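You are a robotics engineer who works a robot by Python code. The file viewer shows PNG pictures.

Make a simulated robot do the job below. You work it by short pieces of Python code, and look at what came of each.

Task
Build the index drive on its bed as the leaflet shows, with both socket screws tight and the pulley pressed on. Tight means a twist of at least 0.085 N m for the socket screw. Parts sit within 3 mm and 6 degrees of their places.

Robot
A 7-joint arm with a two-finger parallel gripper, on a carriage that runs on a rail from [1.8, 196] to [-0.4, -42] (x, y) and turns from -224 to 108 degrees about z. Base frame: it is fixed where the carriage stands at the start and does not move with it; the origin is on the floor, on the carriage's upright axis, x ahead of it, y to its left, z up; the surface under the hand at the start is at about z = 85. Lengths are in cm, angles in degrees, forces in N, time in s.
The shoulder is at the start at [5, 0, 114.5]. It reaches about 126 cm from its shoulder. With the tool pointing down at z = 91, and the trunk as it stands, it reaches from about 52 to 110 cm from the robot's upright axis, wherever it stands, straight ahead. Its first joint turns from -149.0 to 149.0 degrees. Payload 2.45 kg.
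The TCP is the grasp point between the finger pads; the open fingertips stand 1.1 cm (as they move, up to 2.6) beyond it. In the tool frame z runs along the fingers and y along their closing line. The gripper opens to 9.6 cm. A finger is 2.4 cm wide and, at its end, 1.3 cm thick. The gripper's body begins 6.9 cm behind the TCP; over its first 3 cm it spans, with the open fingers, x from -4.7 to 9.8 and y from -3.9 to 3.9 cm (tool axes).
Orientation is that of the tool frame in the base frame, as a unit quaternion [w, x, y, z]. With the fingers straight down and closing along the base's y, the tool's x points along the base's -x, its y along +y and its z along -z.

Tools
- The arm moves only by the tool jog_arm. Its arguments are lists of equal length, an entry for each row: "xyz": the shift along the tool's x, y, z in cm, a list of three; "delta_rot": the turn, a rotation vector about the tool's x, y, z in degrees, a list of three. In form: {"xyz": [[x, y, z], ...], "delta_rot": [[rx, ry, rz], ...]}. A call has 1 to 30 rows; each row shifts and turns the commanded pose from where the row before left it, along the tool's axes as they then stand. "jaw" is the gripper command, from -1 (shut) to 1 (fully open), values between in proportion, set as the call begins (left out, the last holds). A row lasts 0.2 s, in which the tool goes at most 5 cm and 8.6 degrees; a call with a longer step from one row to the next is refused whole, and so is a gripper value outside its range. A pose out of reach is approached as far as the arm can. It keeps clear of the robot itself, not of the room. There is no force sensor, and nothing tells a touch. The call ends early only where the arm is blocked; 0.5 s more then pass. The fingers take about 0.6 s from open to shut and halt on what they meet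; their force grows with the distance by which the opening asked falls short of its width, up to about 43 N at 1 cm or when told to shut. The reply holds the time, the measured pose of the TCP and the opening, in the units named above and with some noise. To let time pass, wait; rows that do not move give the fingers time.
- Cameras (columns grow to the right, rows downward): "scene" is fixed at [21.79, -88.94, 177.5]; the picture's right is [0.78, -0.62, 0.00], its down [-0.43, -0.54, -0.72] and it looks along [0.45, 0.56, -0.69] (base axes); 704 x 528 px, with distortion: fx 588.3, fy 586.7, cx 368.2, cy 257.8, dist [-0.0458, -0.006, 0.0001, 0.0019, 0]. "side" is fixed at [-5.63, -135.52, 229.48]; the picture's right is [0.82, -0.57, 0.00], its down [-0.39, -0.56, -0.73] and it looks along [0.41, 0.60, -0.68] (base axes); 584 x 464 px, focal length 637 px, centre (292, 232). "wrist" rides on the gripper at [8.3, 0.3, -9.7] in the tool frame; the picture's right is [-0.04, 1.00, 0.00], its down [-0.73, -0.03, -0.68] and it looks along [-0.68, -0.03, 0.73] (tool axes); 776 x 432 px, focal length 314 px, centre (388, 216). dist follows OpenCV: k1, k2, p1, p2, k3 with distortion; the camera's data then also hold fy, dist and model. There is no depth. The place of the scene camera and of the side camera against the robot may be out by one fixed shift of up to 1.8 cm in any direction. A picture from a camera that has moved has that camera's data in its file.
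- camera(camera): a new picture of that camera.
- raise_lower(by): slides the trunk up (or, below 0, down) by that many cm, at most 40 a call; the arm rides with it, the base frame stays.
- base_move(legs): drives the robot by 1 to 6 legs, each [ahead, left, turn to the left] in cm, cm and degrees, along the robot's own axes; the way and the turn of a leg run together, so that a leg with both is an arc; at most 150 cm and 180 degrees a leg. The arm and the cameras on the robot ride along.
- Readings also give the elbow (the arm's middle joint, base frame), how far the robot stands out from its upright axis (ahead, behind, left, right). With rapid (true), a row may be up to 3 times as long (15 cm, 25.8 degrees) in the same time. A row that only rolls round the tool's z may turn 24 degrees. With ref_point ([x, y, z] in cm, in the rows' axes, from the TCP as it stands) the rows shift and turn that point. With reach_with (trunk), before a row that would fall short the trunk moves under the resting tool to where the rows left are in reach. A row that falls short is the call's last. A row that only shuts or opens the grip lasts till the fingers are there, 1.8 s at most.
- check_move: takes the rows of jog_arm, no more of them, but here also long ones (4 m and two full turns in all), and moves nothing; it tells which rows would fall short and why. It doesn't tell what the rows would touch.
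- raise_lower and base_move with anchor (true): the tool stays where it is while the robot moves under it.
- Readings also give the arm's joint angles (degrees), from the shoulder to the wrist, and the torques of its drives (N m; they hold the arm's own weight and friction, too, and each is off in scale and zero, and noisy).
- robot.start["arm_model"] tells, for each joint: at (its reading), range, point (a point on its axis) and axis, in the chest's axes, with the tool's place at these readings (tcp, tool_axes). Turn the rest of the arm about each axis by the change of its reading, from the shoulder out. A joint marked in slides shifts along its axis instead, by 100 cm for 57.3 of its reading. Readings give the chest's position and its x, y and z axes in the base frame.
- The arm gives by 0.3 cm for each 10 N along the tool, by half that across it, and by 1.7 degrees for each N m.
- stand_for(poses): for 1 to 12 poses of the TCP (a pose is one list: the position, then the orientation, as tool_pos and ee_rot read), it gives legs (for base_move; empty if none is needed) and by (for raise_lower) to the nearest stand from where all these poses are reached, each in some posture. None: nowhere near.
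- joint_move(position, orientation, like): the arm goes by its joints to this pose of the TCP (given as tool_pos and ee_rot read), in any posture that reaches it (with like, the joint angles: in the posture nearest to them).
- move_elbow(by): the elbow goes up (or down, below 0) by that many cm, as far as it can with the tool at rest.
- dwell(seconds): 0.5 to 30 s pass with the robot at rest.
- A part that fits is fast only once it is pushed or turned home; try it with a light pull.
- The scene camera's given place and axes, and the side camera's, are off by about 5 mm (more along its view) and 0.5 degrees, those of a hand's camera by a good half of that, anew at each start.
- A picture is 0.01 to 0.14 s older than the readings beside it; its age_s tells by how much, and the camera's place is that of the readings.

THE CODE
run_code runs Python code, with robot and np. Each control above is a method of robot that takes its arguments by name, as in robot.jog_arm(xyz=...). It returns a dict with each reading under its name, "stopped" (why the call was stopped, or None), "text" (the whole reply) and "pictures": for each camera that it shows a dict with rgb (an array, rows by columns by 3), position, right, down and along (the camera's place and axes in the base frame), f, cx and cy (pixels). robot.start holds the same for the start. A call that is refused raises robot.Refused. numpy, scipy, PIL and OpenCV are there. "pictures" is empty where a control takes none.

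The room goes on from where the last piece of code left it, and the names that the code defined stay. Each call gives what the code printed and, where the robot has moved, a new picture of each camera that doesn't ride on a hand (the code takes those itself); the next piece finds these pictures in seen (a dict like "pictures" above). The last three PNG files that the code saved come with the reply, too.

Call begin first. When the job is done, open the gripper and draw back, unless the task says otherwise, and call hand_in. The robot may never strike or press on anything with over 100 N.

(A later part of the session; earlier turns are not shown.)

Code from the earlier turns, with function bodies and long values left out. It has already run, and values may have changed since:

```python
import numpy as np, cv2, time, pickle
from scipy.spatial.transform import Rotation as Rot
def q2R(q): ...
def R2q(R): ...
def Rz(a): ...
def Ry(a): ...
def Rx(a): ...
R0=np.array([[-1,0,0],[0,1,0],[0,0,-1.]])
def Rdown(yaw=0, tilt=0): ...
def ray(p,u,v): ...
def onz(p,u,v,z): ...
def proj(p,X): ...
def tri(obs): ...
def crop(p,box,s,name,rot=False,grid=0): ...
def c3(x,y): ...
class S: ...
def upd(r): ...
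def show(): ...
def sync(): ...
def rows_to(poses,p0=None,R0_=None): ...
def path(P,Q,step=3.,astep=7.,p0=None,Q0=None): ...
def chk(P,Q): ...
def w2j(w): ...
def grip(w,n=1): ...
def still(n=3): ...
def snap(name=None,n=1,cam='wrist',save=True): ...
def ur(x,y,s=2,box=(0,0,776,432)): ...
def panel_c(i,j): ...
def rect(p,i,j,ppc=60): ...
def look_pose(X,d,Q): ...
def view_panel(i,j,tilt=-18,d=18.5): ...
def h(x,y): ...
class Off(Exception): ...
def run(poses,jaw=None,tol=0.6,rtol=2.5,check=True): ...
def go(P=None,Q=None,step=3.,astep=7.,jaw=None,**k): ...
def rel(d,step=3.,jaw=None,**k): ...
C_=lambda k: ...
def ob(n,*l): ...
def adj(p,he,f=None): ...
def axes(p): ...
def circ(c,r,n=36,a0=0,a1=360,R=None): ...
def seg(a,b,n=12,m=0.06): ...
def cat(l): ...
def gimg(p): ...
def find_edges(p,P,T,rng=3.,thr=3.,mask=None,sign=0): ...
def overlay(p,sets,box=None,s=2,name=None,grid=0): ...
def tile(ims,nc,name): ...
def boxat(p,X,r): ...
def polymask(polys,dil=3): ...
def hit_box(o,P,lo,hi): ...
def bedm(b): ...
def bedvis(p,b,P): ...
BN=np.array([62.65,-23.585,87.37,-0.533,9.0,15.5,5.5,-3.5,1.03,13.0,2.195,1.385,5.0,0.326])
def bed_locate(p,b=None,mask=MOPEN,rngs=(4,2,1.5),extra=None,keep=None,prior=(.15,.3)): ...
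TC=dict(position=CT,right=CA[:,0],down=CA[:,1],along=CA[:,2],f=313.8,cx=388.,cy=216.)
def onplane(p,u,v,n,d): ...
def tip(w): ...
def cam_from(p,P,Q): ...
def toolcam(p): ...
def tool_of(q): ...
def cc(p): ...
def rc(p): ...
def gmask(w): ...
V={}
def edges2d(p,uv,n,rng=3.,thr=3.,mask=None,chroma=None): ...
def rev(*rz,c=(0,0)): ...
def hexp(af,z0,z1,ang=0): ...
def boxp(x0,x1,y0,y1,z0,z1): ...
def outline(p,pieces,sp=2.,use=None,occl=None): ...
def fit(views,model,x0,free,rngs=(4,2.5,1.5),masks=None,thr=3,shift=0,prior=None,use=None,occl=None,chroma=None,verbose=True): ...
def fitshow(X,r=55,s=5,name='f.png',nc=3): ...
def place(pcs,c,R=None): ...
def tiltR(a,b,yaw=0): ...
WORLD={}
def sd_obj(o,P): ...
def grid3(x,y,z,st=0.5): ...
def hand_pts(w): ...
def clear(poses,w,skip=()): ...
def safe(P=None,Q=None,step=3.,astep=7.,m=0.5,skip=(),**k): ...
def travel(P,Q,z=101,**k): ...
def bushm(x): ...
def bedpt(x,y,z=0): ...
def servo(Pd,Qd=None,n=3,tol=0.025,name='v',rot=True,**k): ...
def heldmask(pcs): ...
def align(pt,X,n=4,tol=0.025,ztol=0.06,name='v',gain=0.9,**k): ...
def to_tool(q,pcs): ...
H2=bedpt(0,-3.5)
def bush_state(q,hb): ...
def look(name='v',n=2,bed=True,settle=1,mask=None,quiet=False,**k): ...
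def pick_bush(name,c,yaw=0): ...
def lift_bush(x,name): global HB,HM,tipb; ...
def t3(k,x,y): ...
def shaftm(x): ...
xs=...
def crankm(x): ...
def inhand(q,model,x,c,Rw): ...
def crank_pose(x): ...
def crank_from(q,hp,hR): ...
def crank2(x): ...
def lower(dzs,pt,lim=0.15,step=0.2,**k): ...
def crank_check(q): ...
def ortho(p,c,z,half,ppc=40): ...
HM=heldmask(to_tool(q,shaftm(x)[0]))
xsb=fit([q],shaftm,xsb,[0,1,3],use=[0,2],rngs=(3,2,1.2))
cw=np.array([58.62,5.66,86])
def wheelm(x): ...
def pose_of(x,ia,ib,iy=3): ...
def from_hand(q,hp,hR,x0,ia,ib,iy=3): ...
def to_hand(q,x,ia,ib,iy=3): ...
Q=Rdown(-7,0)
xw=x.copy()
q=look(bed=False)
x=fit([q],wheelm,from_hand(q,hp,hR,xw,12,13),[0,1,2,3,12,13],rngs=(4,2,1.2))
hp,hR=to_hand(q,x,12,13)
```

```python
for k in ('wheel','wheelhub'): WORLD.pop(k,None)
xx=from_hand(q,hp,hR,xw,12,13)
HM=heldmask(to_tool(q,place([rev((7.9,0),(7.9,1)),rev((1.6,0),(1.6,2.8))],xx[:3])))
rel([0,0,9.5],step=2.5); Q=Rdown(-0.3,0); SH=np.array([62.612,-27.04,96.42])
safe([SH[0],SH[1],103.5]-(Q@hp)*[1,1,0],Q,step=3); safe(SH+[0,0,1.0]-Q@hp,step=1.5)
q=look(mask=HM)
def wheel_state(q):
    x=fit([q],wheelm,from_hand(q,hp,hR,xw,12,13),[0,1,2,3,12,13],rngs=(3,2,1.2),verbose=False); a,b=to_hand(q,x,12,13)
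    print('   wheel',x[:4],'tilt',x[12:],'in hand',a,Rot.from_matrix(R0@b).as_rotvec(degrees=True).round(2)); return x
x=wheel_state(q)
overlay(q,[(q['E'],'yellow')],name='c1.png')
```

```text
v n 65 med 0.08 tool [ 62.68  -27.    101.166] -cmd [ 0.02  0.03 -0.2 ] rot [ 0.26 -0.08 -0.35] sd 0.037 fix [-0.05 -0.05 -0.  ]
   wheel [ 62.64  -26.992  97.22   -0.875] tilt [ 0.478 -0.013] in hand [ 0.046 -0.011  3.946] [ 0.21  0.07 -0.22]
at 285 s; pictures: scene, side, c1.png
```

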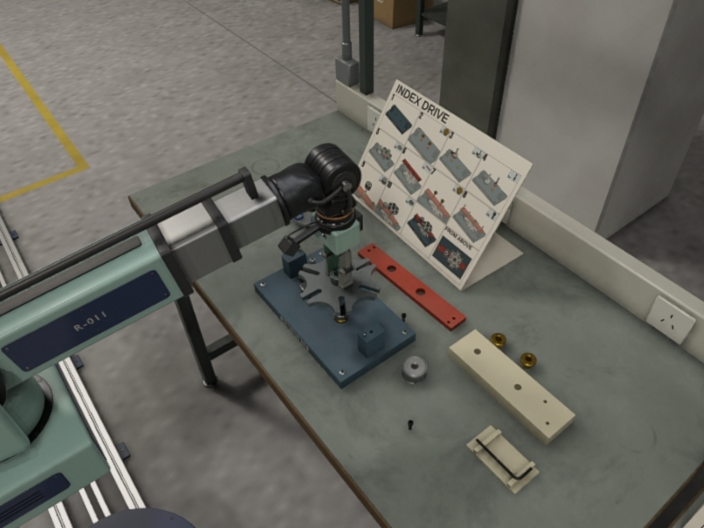

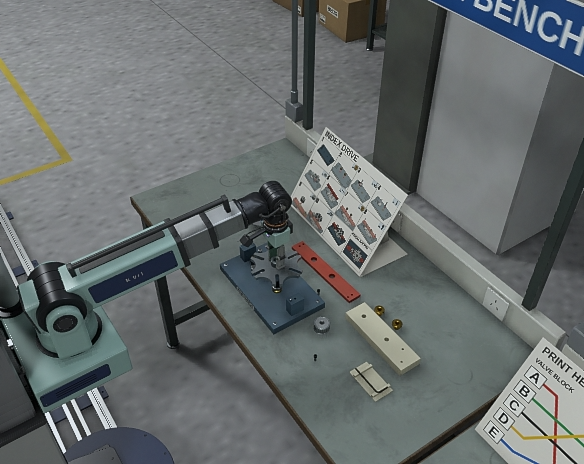

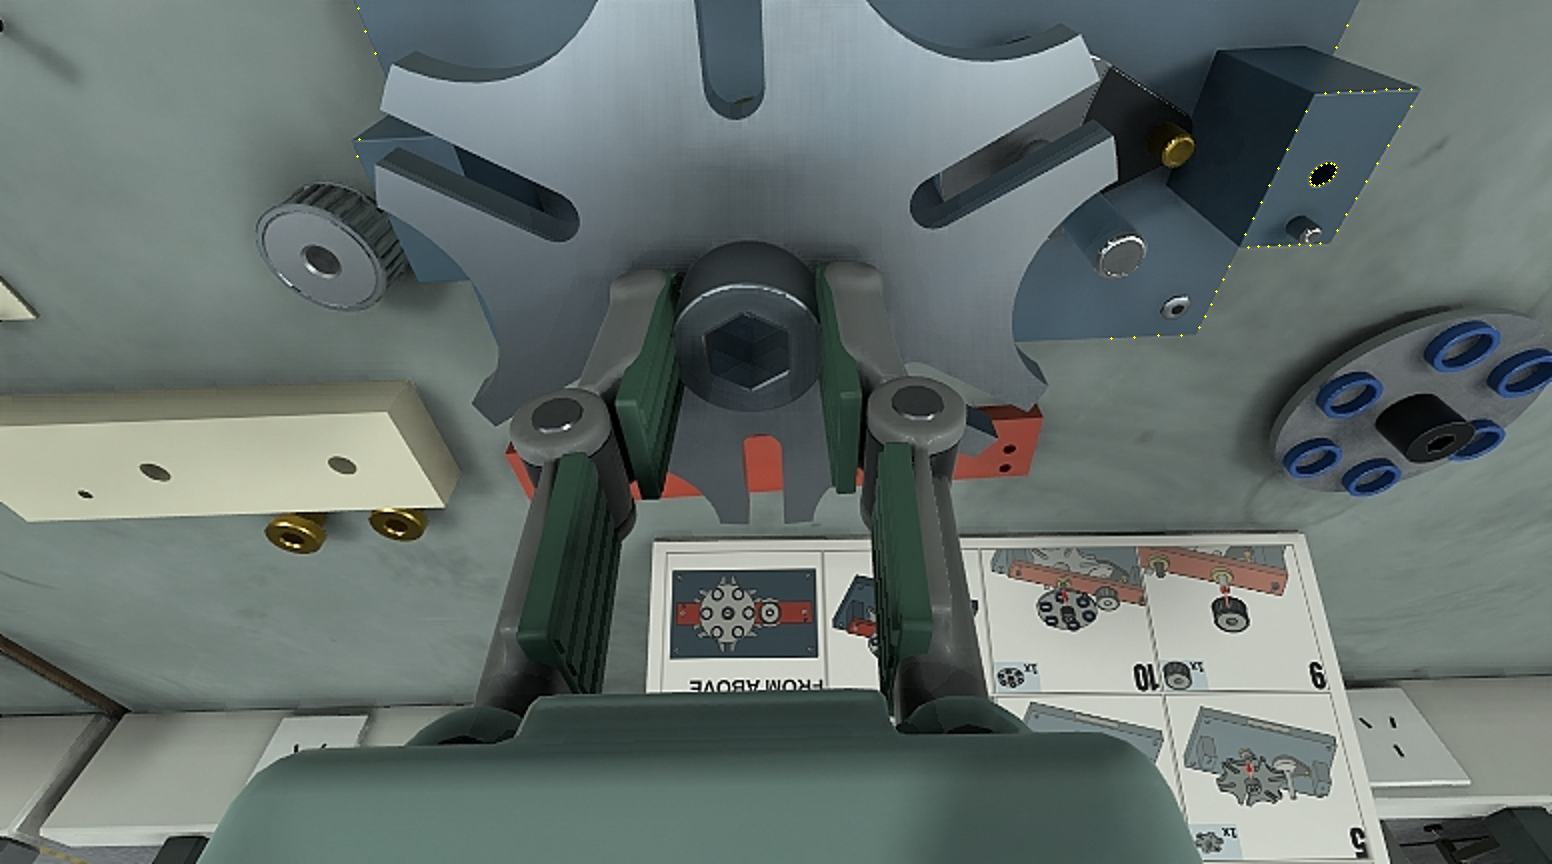

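```python
Qn=Rot.from_rotvec([-0.4,0,0.25],degrees=True).as_matrix()@S.cR
go(S.cp+[-0.02,-0.03,0],Qn); q=look(mask=HM); x=wheel_state(q)
q=lower([1.2,1.5,1.3,1.2],hp,mask=HM,step=.4); x=wheel_state(q)
overlay(q,[(q['E'],'yellow')],name='c1.png')
```

```text
v n 62 med 0.09 tool [ 62.636 -27.101 101.205] -cmd [-0.005 -0.041 -0.161] rot [ 0.23 -0.01 -0.26] sd 0.038 fix [-0.01 -0.07 -0.05]
   wheel [ 62.591 -27.124  97.258  -0.535] tilt [0.044 0.06 ] in hand [ 0.046 -0.011  3.946] [ 0.21  0.08 -0.22]
pt [ 62.619 -27.111  96.042] lag [ 0.024 -0.028 -0.178] rot [ 0.21 -0.04 -0.27] n 69 tq [-1.5 26.6  5.2  4.5 -0.2  0.4]
pt [ 62.652 -27.136  94.605] lag [ 0.055 -0.052 -0.115] rot [ 0.2  -0.08 -0.25] n 81 tq [-1.2 26.7  3.9  3.1 -0.2  0.3]
pt [ 62.592 -27.103  93.287] lag [-0.003 -0.016 -0.133] rot [ 0.16 -0.05 -0.25] n 97 tq [-1.3 26.8  3.5  1.8 -0.2  0.4]
pt [ 62.588 -27.084  92.108] lag [-0.011  0.005 -0.112] rot [ 0.11 -0.1  -0.24] n 107 tq [-1.7 26.8  1.6  0.8 -0.2  0.3]
   wheel [ 62.588 -27.085  92.109  -0.515] tilt [-0.089  0.013] in hand [ 0.048 -0.011  3.945] [ 0.2   0.12 -0.23]
at 293 s; pictures: scene, side, c1.png
```

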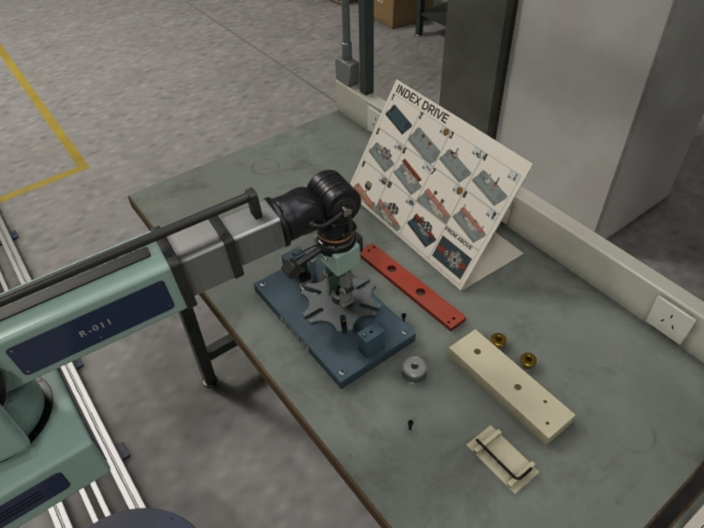

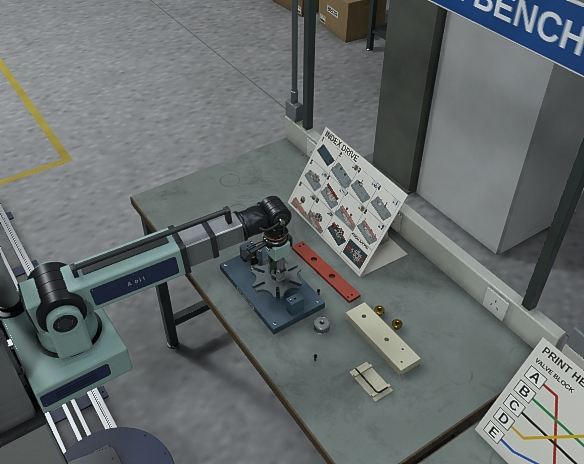

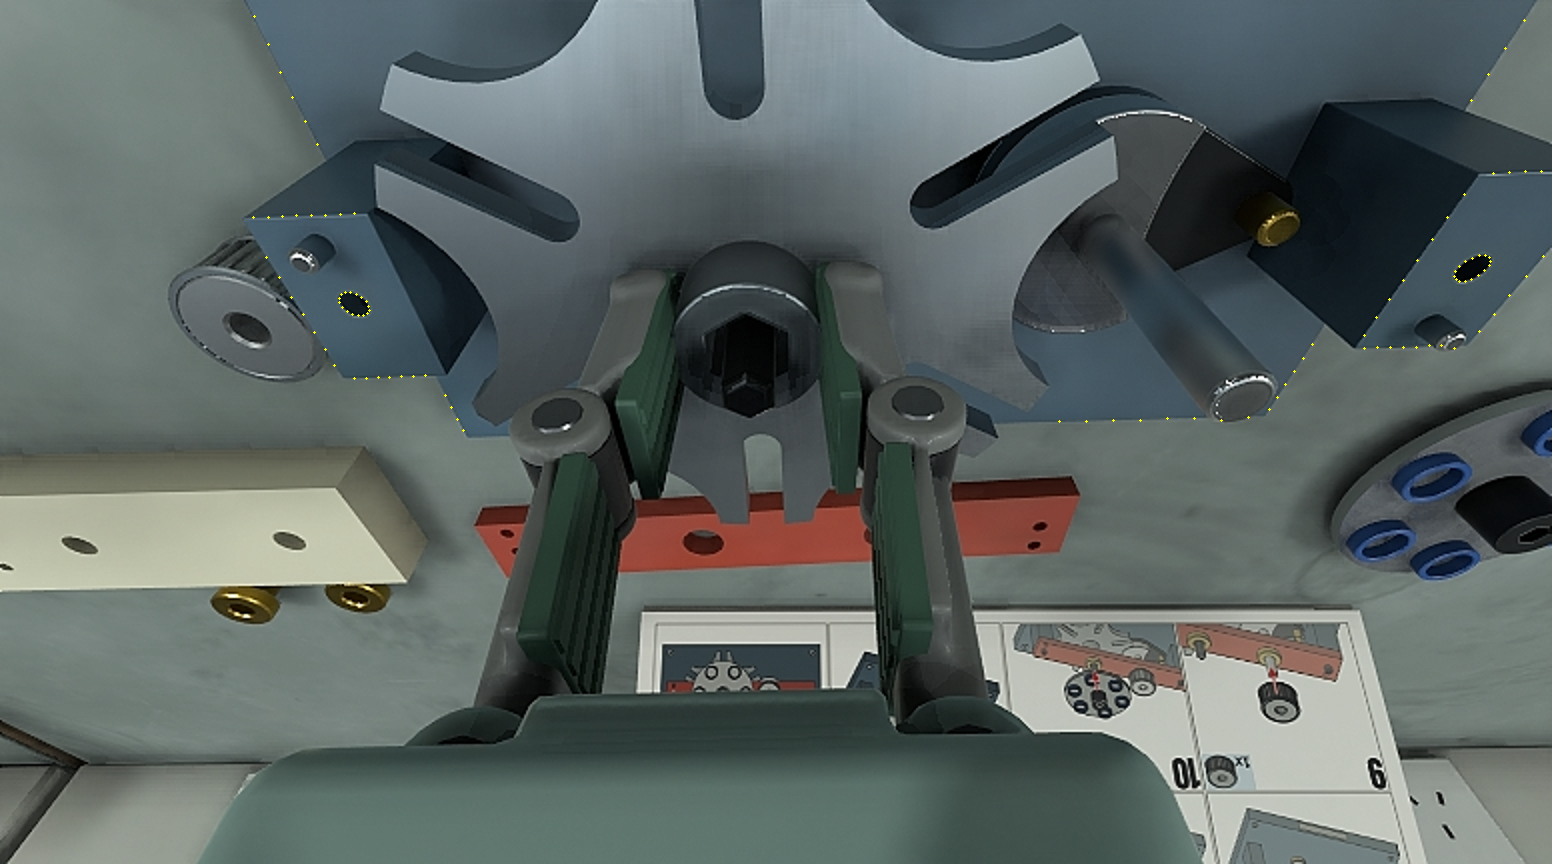

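```python
rel([0.025,0.025,0])
q=lower([.4,.3,.3,.4,.3,.25,.25,.3,.3,.2,.2,.2,.2],hp,mask=HM,lim=0.08); x=wheel_state(q)
overlay(q,[(q['E'],'yellow')],name='c1.png')
```

```text
pt [ 62.661 -27.091  91.705] lag [ 0.038 -0.025 -0.115] rot [ 0.1  -0.1  -0.26] n 102 tq [-1.5 27.   1.4  1.3 -0.2  0.4]
pt [ 62.612 -27.103  91.394] lag [-0.013 -0.038 -0.126] rot [ 0.1  -0.12 -0.28] n 103 tq [-1.  27.   1.6  0.9 -0.4  0.4]
pt [ 62.653 -27.107  91.129] lag [ 0.029 -0.04  -0.091] rot [ 0.09 -0.1  -0.27] n 105 tq [-1.6 26.6  1.4  0.5 -0.2  0.4]
pt [ 62.664 -27.065  90.732] lag [ 0.043  0.003 -0.088] rot [ 0.06 -0.06 -0.28] n 104 tq [-1.4 26.5  1.   0.3 -0.2  0.5]
pt [ 62.658 -27.078  90.428] lag [ 0.035 -0.011 -0.092] rot [ 0.07 -0.08 -0.28] n 98 tq [-1.6 26.6 -0.  -0.3 -0.2  0.3]
pt [ 62.662 -27.098  90.186] lag [ 0.041 -0.032 -0.084] rot [ 0.1  -0.06 -0.27] n 92 tq [-1.5 27.   0.6 -0.3 -0.2  0.4]
pt [ 62.626 -27.127  89.987] lag [ 0.004 -0.063 -0.033] rot [ 0.13 -0.07 -0.28] n 87 tq [-1.  26.9  0.8 -0.  -0.4  0.4]
pt [ 62.659 -27.084  89.646] lag [ 0.038 -0.016 -0.074] rot [ 0.07 -0.06 -0.29] n 83 tq [-1.8 26.5  0.2 -0.4 -0.2  0.4]
pt [ 62.646 -27.107  89.366] lag [ 0.026 -0.04  -0.054] rot [ 0.07 -0.04 -0.29] n 79 tq [-1.2 27.1  0.  -0.4 -0.2  0.4]
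pt [ 62.682 -27.101  89.1  ] lag [ 0.062 -0.036 -0.12 ] rot [ 0.1  -0.04 -0.29] n 81 tq [-1.1 27.3  0.1 -0.7 -0.2  0.5]
pt [ 62.664 -27.081  89.098] lag [ 0.036 -0.012  0.078] rot [ 0.06 -0.17 -0.28] n 82 tq [-1.9 24.1 -1.8 -1.7  0.1  0.1]
pt [ 62.659 -27.071  89.097] lag [ 0.035 -0.007  0.277] rot [ 0.12 -0.09 -0.28] n 82 tq [-1.6 20.4 -0.6 -1.1 -0.2  0.3]
   wheel [ 62.661 -27.074  89.097  -0.566] tilt [-0.125 -0.025] in hand [ 0.046 -0.013  3.946] [ 0.15  0.07 -0.23]
at 308 s; pictures: scene, side, c1.png
```

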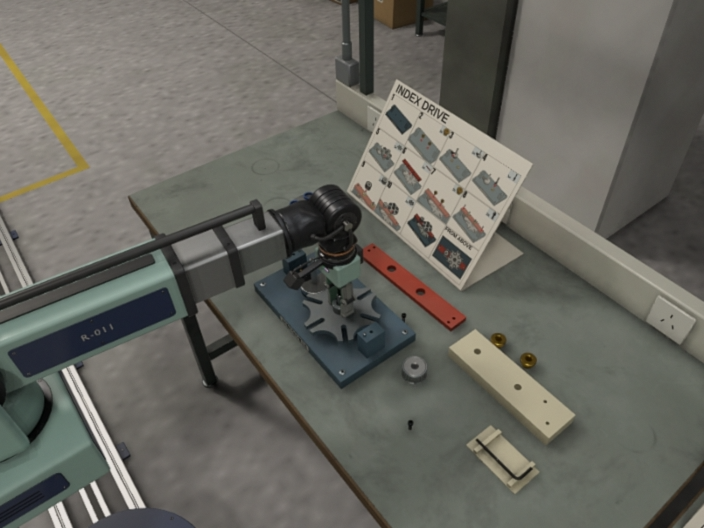

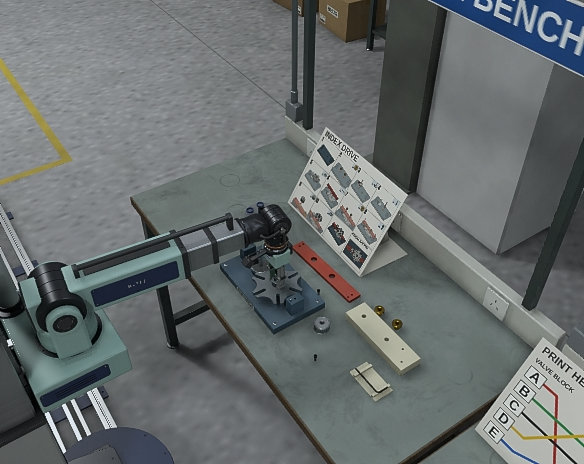

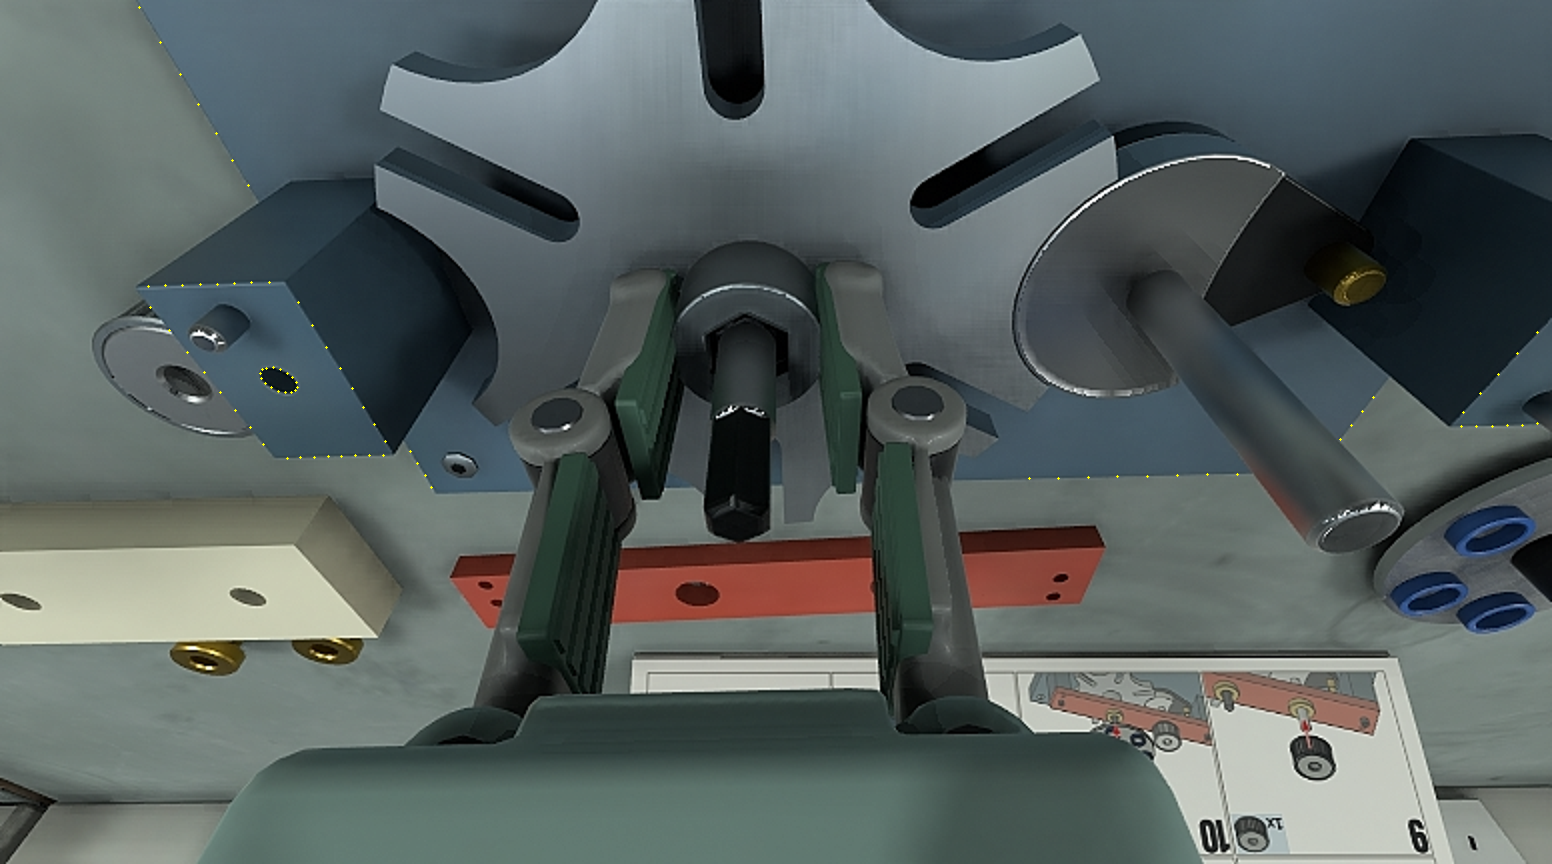

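```python
rel([0,0,.3],step=.3); grip(4.6); rel([0,0,1],step=.5); rel([0,0,7],step=2)
WORLD['wheel']=('cyl',H2[:2],7.8,89,90.1); WORLD['wheelhub']=('cyl',H2[:2],1.6,89,91.9)
grip(9.6); cb=np.array([80.2,-27,86])
for k,(yaw,tilt,P) in enumerate([(0,12,[76.5,-27,99]),(-75,10,[79,-22,98])]):
    Q=Rdown(yaw,tilt); print(P,travel(P,Q,z=102,m=1.5)); look('r%d'%k,n=3,bed=True)
tile([crop(V['r%d'%k],(0,0,776,432),2,None,grid=40) for k in range(2)],1,'c1.png')
```

```text
[76.5, -27, 99] [('leaflet', 9.0), ('wheel', 9.79), ('crank', 10.74), ('sB', 10.95)]
r0 n 36 med 0.12 tool [ 76.537 -27.167  98.946] -cmd [ 0.037 -0.167 -0.054] rot [-0.24 -0.24 -0.27] sd 0.113 fix [-0.01  0.   -0.08]
[79, -22, 98] [('wheel', 7.34), ('leaflet', 7.58), ('crank', 8.73), ('bed', 9.43)]
r1 n 71 med 0.10 tool [ 78.988 -22.214  97.955] -cmd [-0.012 -0.214 -0.045] rot [-0.02  0.17 -0.05] sd 0.048 fix [ 0.03 -0.01  0.09]
at 321 s; pictures: scene, side, c1.png
```

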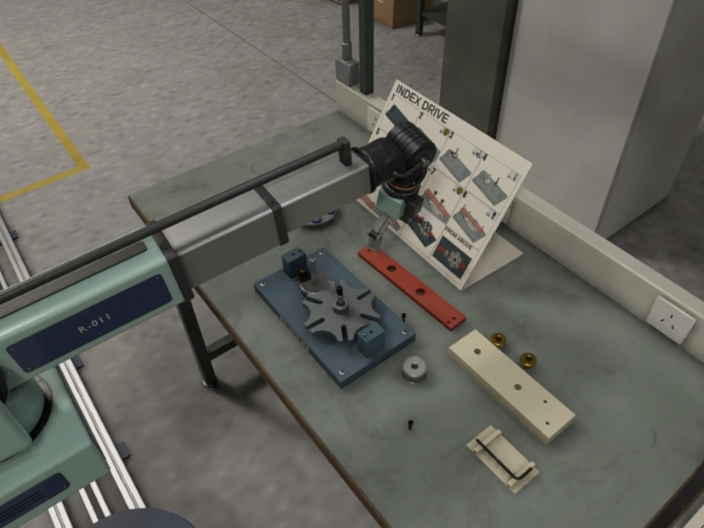

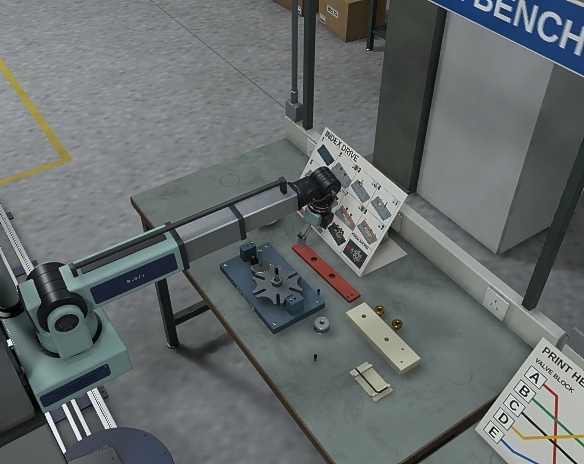

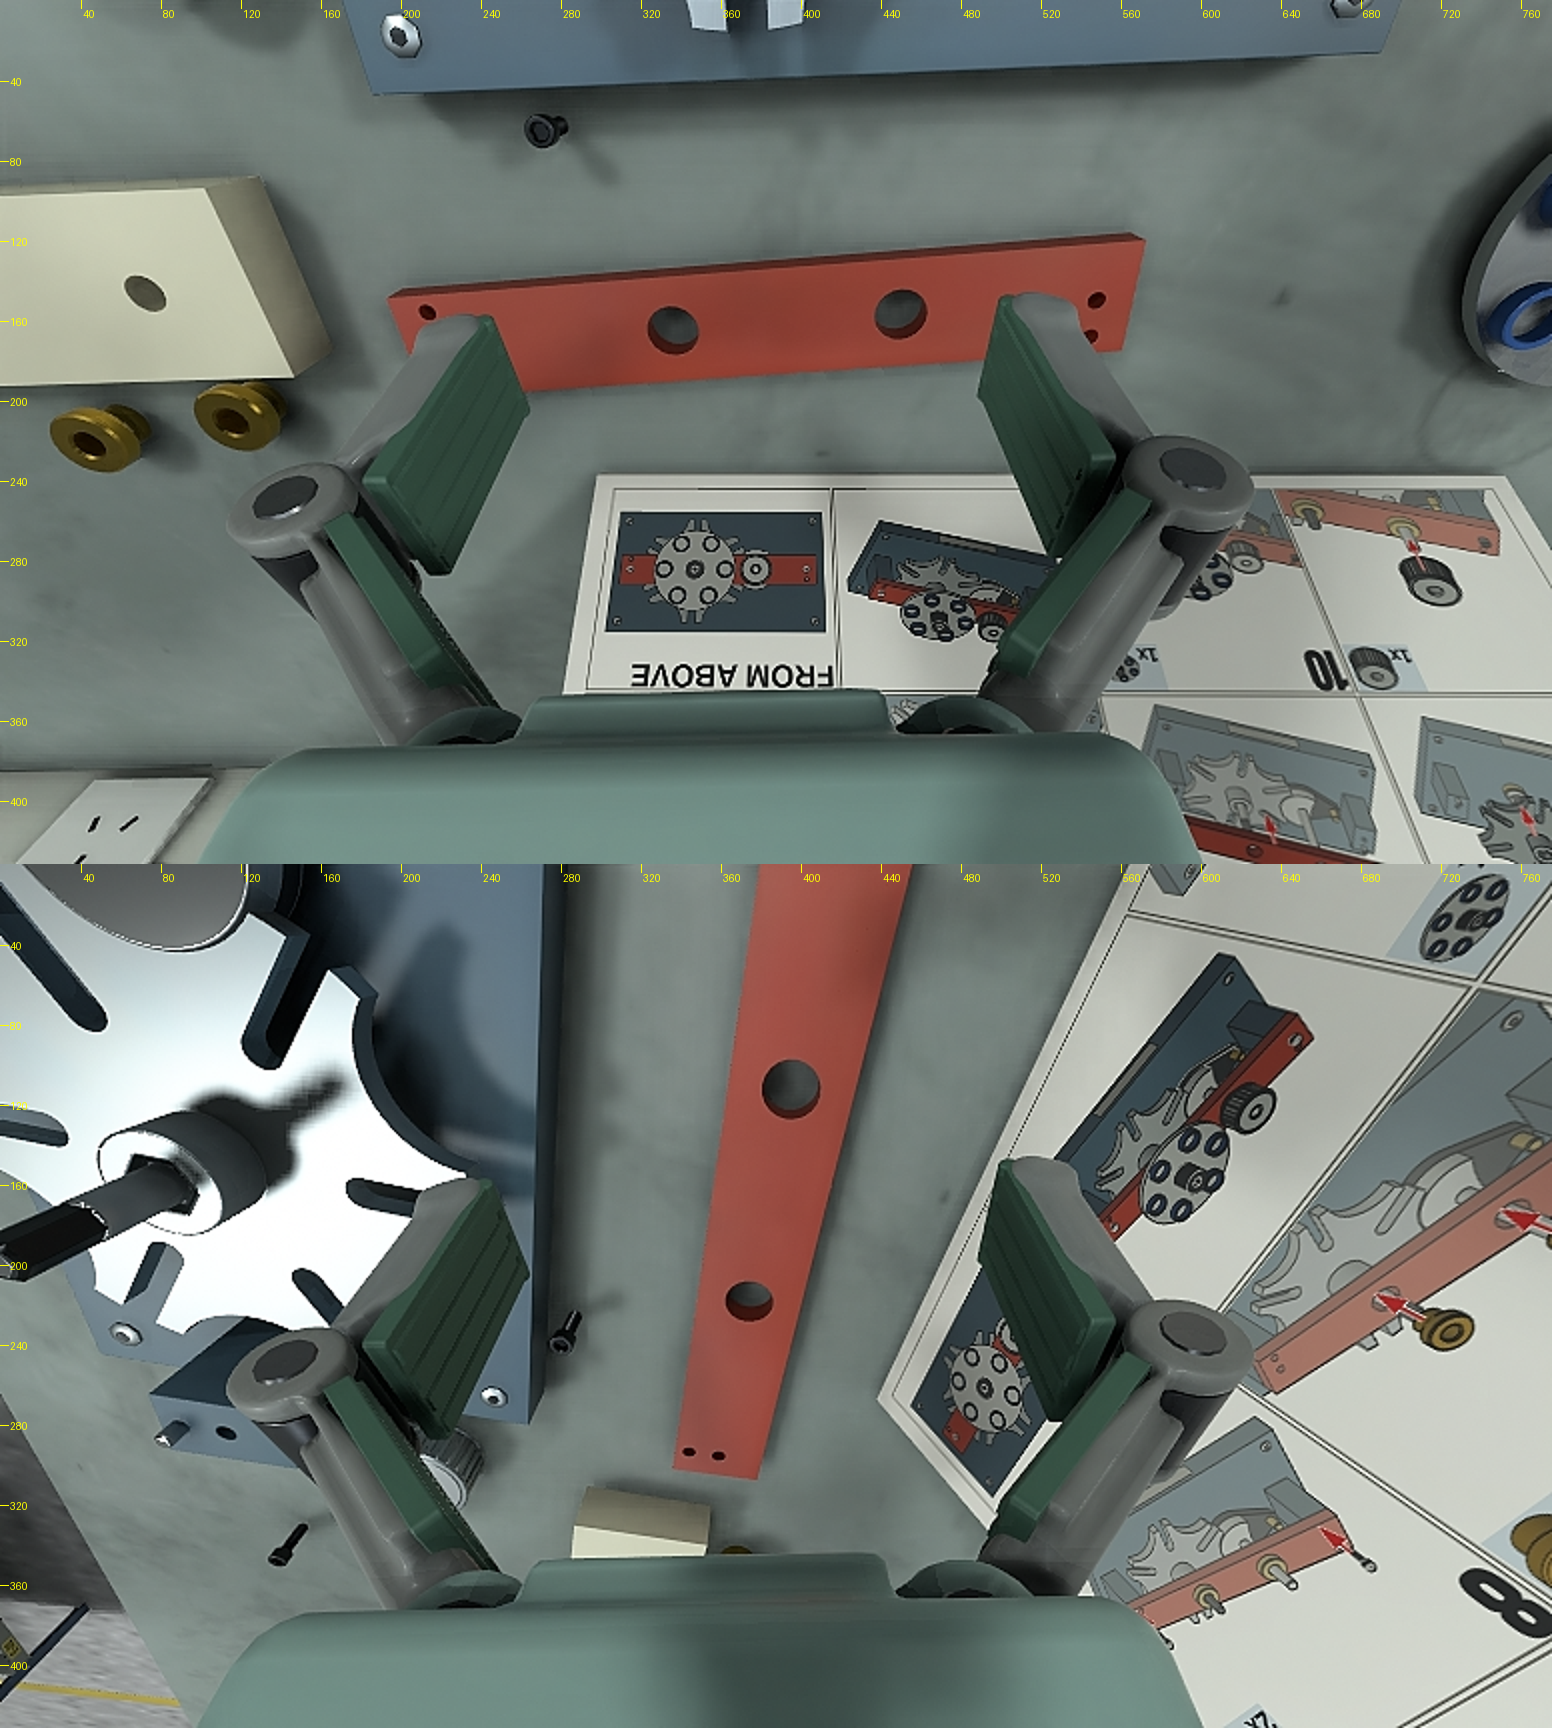

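```python
def bridgem(x):
    cx,cy,zt,ang,W,L,r1,r2,r3,dx,a,b,y1,y2,yp=x; T=tiltR(a,b,ang); l=[]
    c=[(-W,-L),(W,-L),(W,L),(-W,L)]
    for i in range(4): l.append(seg((*c[i],0),(*c[(i+1)%4],0),60 if i%2 else 8,0.01 if i%2 else .1))
    l+=[circ((0,y1,0),r1,30),circ((0,y2,0),r1,30),circ((0,yp,0),r2,12),circ((0,-yp,0),r2,12),circ((dx,yp,0),r3,12),circ((-dx,-yp,0),r3,12)]
    P,D=cat(l); return None,(P@T.T+x[:3],D@T.T)
a=tri([(V['r0'],450,156.5),(V['r1'],395,112.5)])[0]; b_=tri([(V['r0'],336,164.5),(V['r1'],374,218.5)])[0]; print(a,b_)
ang=np.degrees(np.arctan2(-(a-b_)[0],(a-b_)[1])); c=b_+(a-b_)*3.5/9
xr=fit([V['r0'],V['r1'],V['B0'],V['C3'],V['C2'],V['C7']],bridgem,[*c,ang,2.2,14.4,1.03,.33,.33,1.5,0,0,5.5,-3.5,13],[0,1,2,3,4,5,6,7,8,9,12,13,14],shift=.04,rngs=(4,2,1.2))
ims=fitshow(c,r=0,s=2,name=None); tile(ims[:2],1,'c1.png')
# dowels
def dowm(x):
    return place([rev((x[3],0),(x[3],x[4]-x[5]),(x[3]-x[5],x[4]))],x[:3]),None
for sg,names in ((1,['C1','C3','C5']),(-1,['C7','C8','C9'])):
    xd=fit([V[n] for n in names],dowm,[*bedpt(1.5*sg,13*sg,5),.3,.8,.1],[0,1,3,4],rngs=(2,1.2)); print(xd[:3]-bedpt(1.5*sg,13*sg,5))
```

```text
[ 79.959 -21.966  86.088] [ 80.255 -31.033  86.066]
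fit [ 80.132 -27.47   86.178   1.892   2.2    14.405   1.019   0.327   0.315   1.501   0.      0.      5.507  -3.501  13.011] sd [0.025 0.02  0.04  0.009 0.004 0.022 0.002 0.003 0.003 0.005 0.01  0.007 0.02 ] med 0.06 n 1173 [[-0.0, 0.04, -0.05], [0.0, -0.02, 0.01], [-0.0, 0.02, 0.03], [-0.0, 0.0, 0.03], [0.01, -0.02, -0.04], [-0.01, -0.02, 0.02]]
fit [ 64.278 -10.603  92.37    0.292   0.823   0.1  ] sd [0.003 0.002 0.002 0.008] med 0.14 n 82 
[ 0.007 -0.004  0.   ]
fit [ 61.028 -36.573  92.37    0.297   0.625   0.1  ] sd [0.003 0.004 0.003 0.014] med 0.18 n 70 
[-0.002 -0.002  0.   ]
at 321 s; pictures: c1.png
```

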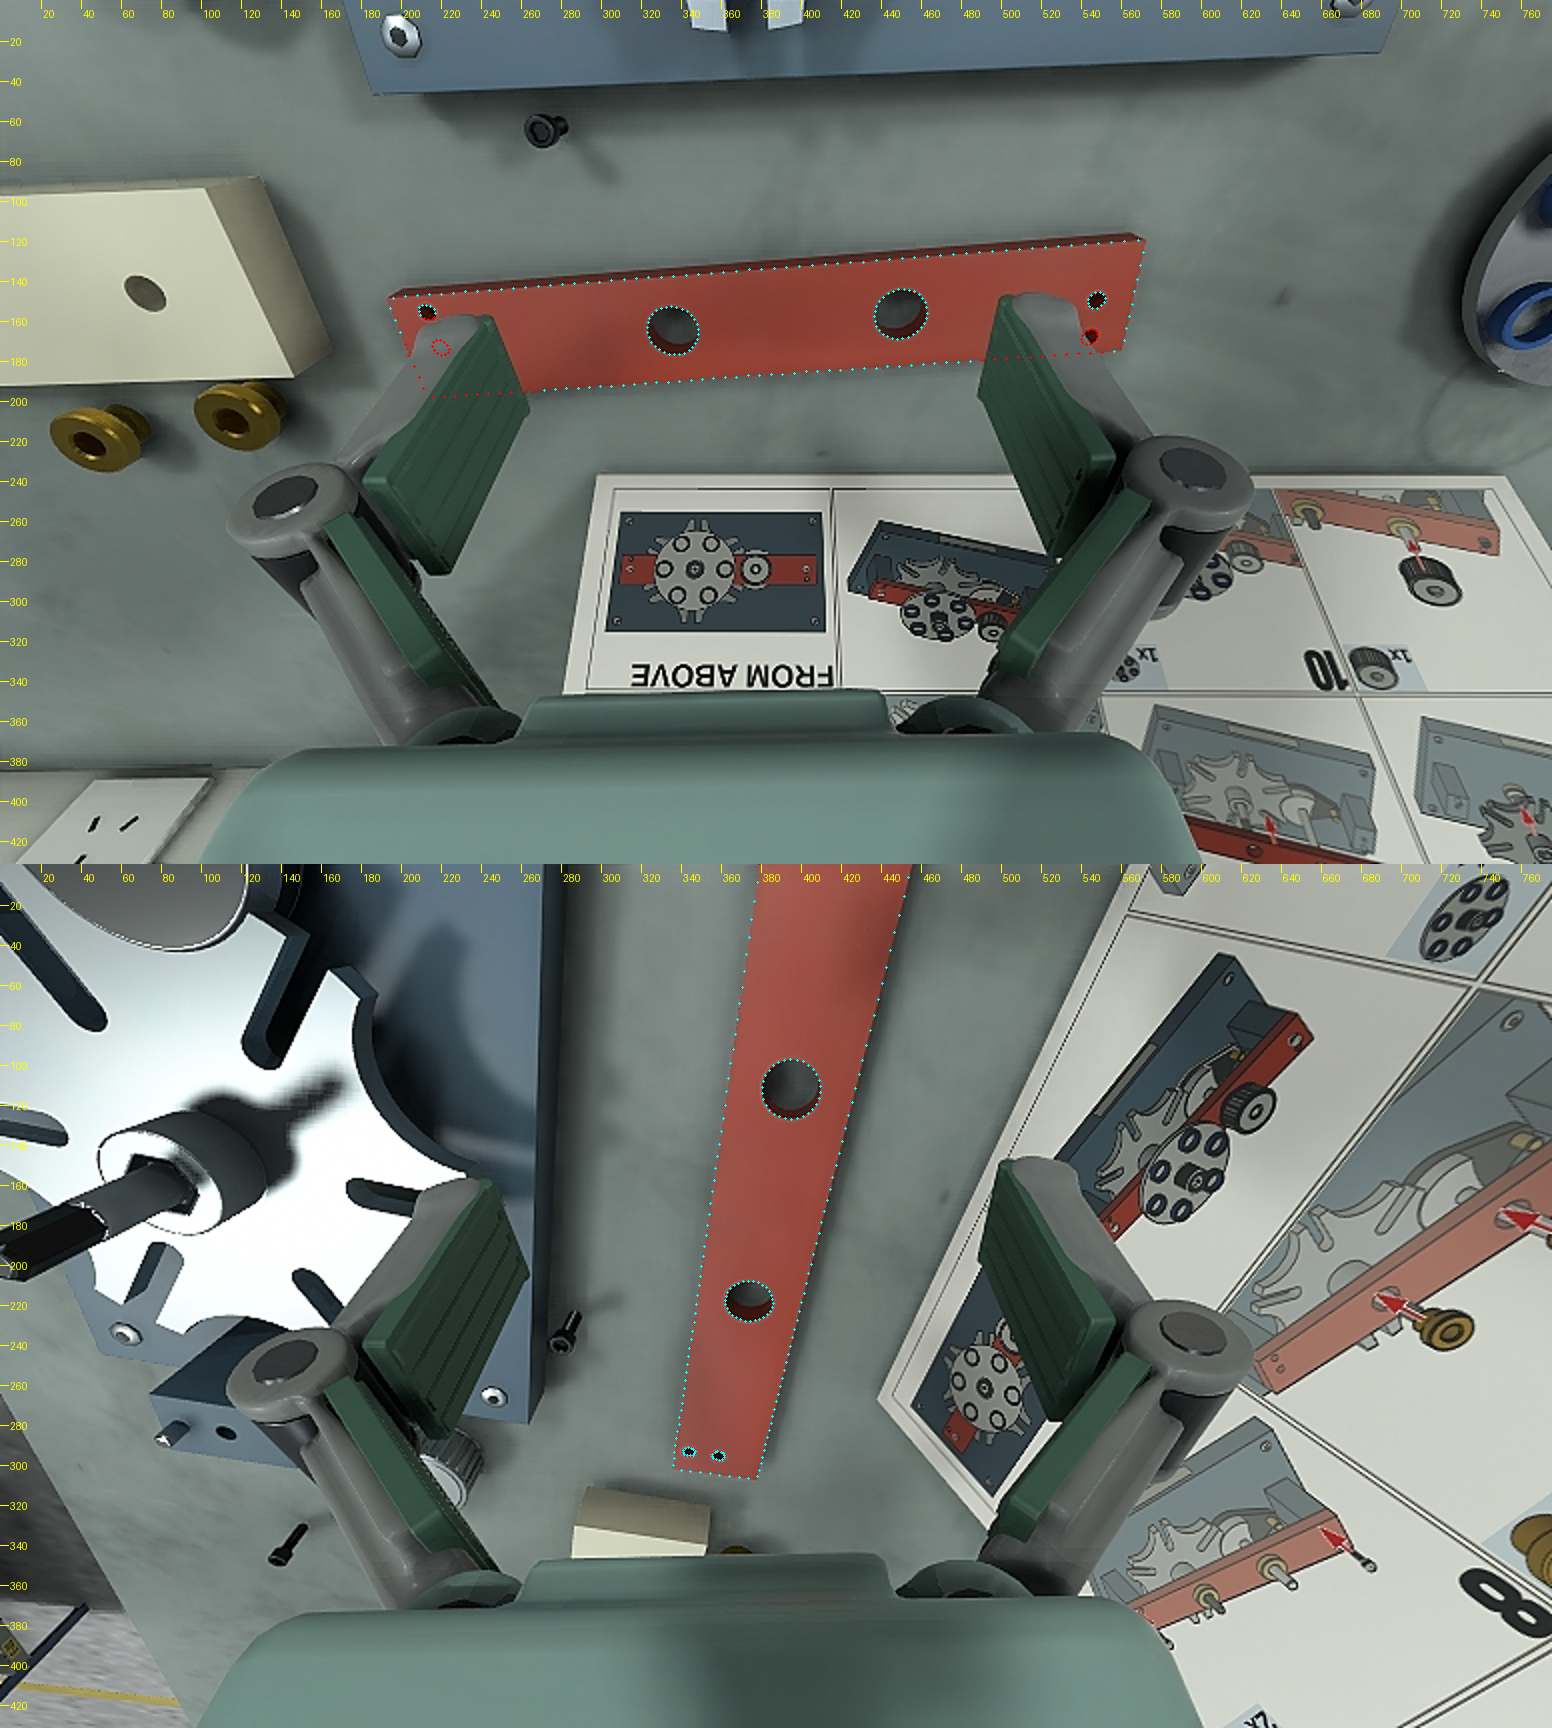

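```python
grip(5.8); Q=Rdown(xr[3]-90,0)
safe([xr[0],xr[1],96],Q); print(safe([xr[0],xr[1],89],Q,step=2,skip=['bridge'])); q=look(bed=False,n=2)
x=fit([q],bridgem,xr,[0,1,2,3,10,11],rngs=(5,2,1.2)); hp,hR=to_hand(q,x,10,11); print(hp)
# want the top face at tool z 1.55
P=S.cp+S.cR@(hp-[0,-0.015,1.55]); print(safe(P,Q,step=.7,skip=['bridge'],m=0.1)); q=look(bed=False,n=2)
x=fit([q],bridgem,x,[0,1,2,3,10,11],rngs=(5,2,1.2)); hp,hR=to_hand(q,x,10,11); print(hp,Rot.from_matrix(Rz(-90)@R0@hR).as_rotvec(degrees=True))
fitshow(c,r=0,s=2,name='c1.png')
```

```text
[('table', 1.68), ('leaflet', 3.11), ('bed', 4.03), ('wheel', 4.5)]
fit [ 80.158 -27.332  86.133   1.895   2.2    14.405   1.019   0.327   0.315   1.501  -0.078   0.22    5.507  -3.501  13.011] sd [0.002 0.005 0.01  0.016 0.041 0.252] med 0.10 n 160 
[0.205 0.011 2.782]
[('table', 0.45), ('leaflet', 2.5), ('bed', 3.39), ('wheel', 4.51)]
fit [ 80.193 -27.451  86.152   1.907   2.2    14.405   1.019   0.327   0.315   1.501  -0.02    0.225   5.507  -3.501  13.011] sd [0.002 0.005 0.008 0.015 0.035 0.244] med 0.10 n 163 
[ 0.018 -0.013  1.532] [-0.052  0.338  0.389]
at 327 s; pictures: scene, side, c1.png
```

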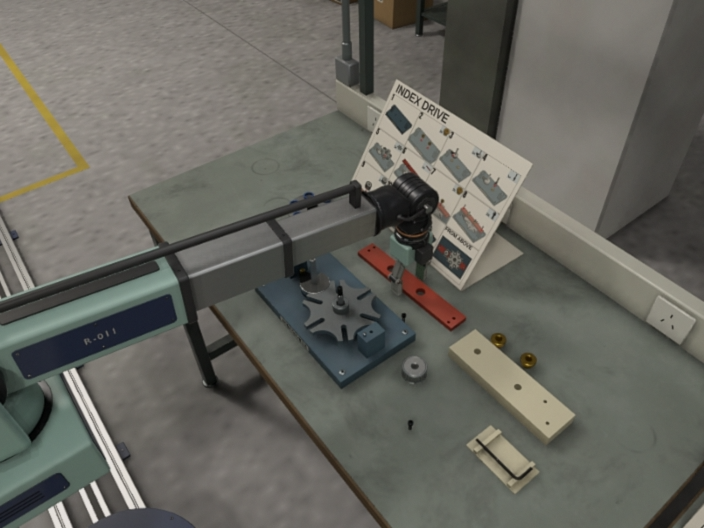

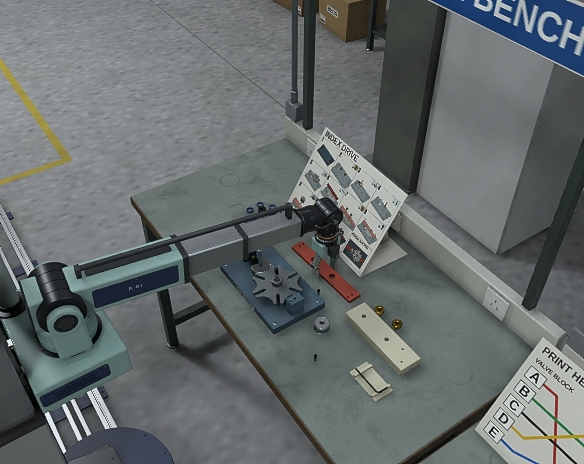

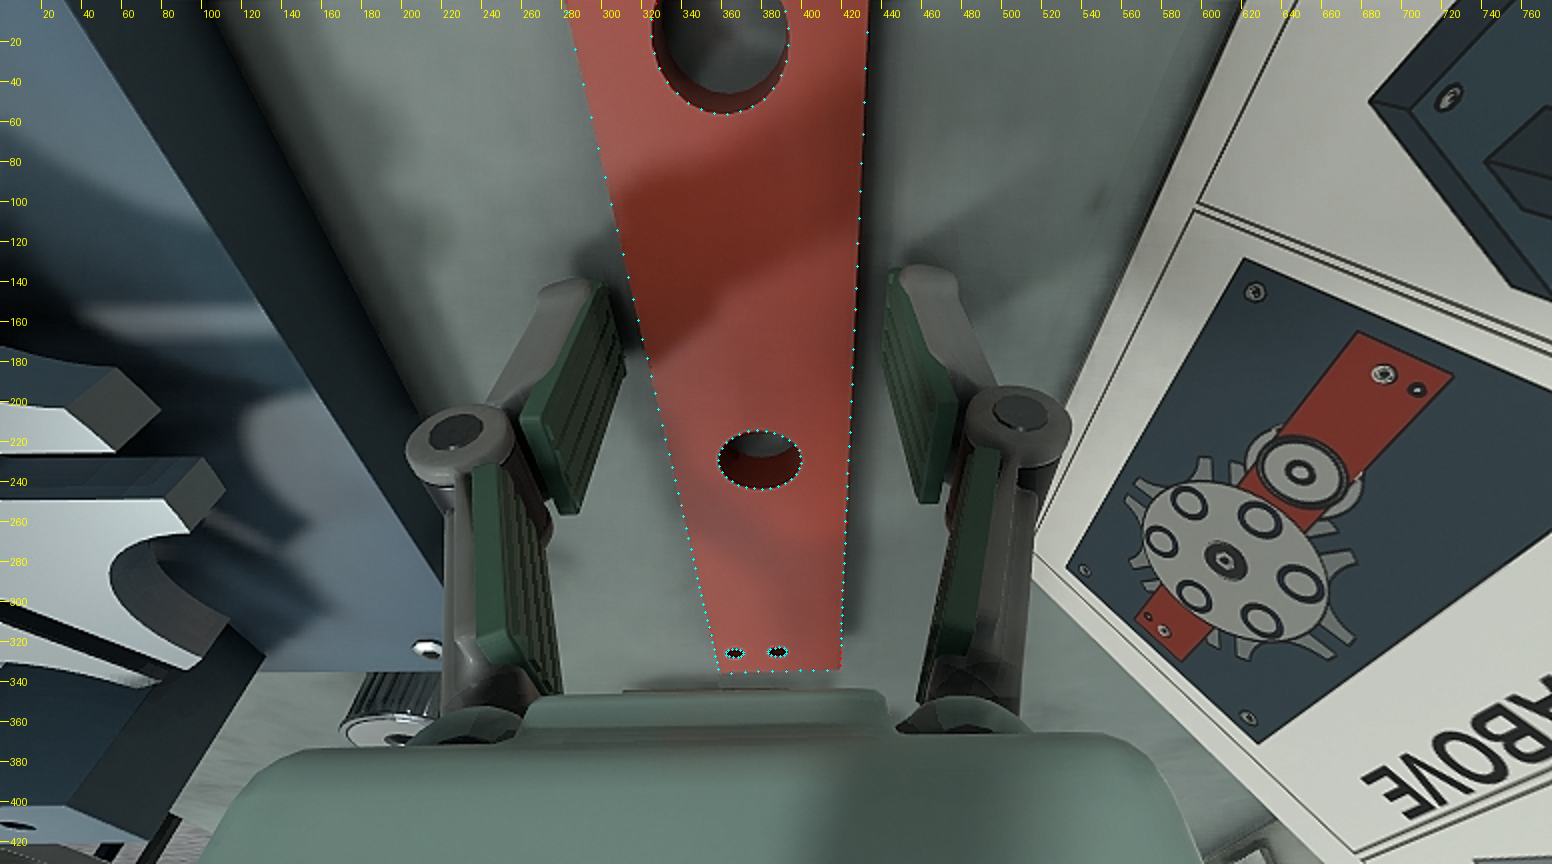

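```python
def hand_state(q,model,x0,ia,ib,free=None,rngs=(3,2,1.2),ref=None,**k):
    x=fit([q],model,from_hand(q,hp,hR,x0,ia,ib),free or [0,1,2,3,ia,ib],rngs=rngs,verbose=False,**k); a,b=to_hand(q,x,ia,ib)
    print('   part',x[:4],'tilt',x[[ia,ib]],'in hand',a,'turned',Rot.from_matrix(b@hR.T).as_rotvec(degrees=True).round(2)); return x,a,b
grip(4.9); grip(3.3); q=look(bed=False); print('w',S.w); x,hp,hR=hand_state(q,bridgem,xr,10,11)
rel([0,0,1],step=.4); rel([0,0,4],step=1.5); q=look(bed=False); x,hp,hR=hand_state(q,bridgem,xr,10,11)
WORLD.pop('bridge',None); HM=heldmask(to_tool(q,place([boxp(-2.2,2.2,-14.4,14.4,-1.2,0)],x[:3],Rz(x[3])))) if False else polymask([proj(TC,hp+np.array([(-2.3,-14.5,0),(2.3,-14.5,0),(2.3,7,0),(-2.3,7,0)])@hR.T)],4)
rel([-2,0,8.5],step=2.5)
RB=Rz(BN[3]); Q=RB@hR.T; PB=bedpt(0,0,6.2)
safe(PB+[0,0,6.0]-Q@hp,Q,step=2.5); q=look(mask=HM); x,a,b=hand_state(q,bridgem,xr,10,11); print(PB)
overlay(q,[(q['E'],'yellow')],name='c1.png')
```

```text
w 4.4
   part [ 80.171 -27.447  86.155   1.875] tilt [-0.008  0.016] in hand [ 0.022 -0.022  1.544] turned [-0.22  0.01  0.04]
   part [ 80.177 -27.3    91.134   1.866] tilt [-0.002 -0.008] in hand [ 0.02  -0.021  1.547] turned [-0.03 -0.    0.  ]
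v n 22 med 0.14 tool [ 62.677 -23.472 100.964] -cmd [ 0.009  0.135 -0.153] rot [-0.22  0.06 -0.3 ] sd 0.138 fix [-0.02  0.14 -0.08]
   part [ 62.657 -23.453  99.419  -0.838] tilt [-0.233 -0.029] in hand [ 0.023 -0.021  1.545] turned [-0.09 -0.01  0.  ]
[ 62.65  -23.585  93.57 ]
at 336 s; pictures: scene, side, c1.png
```

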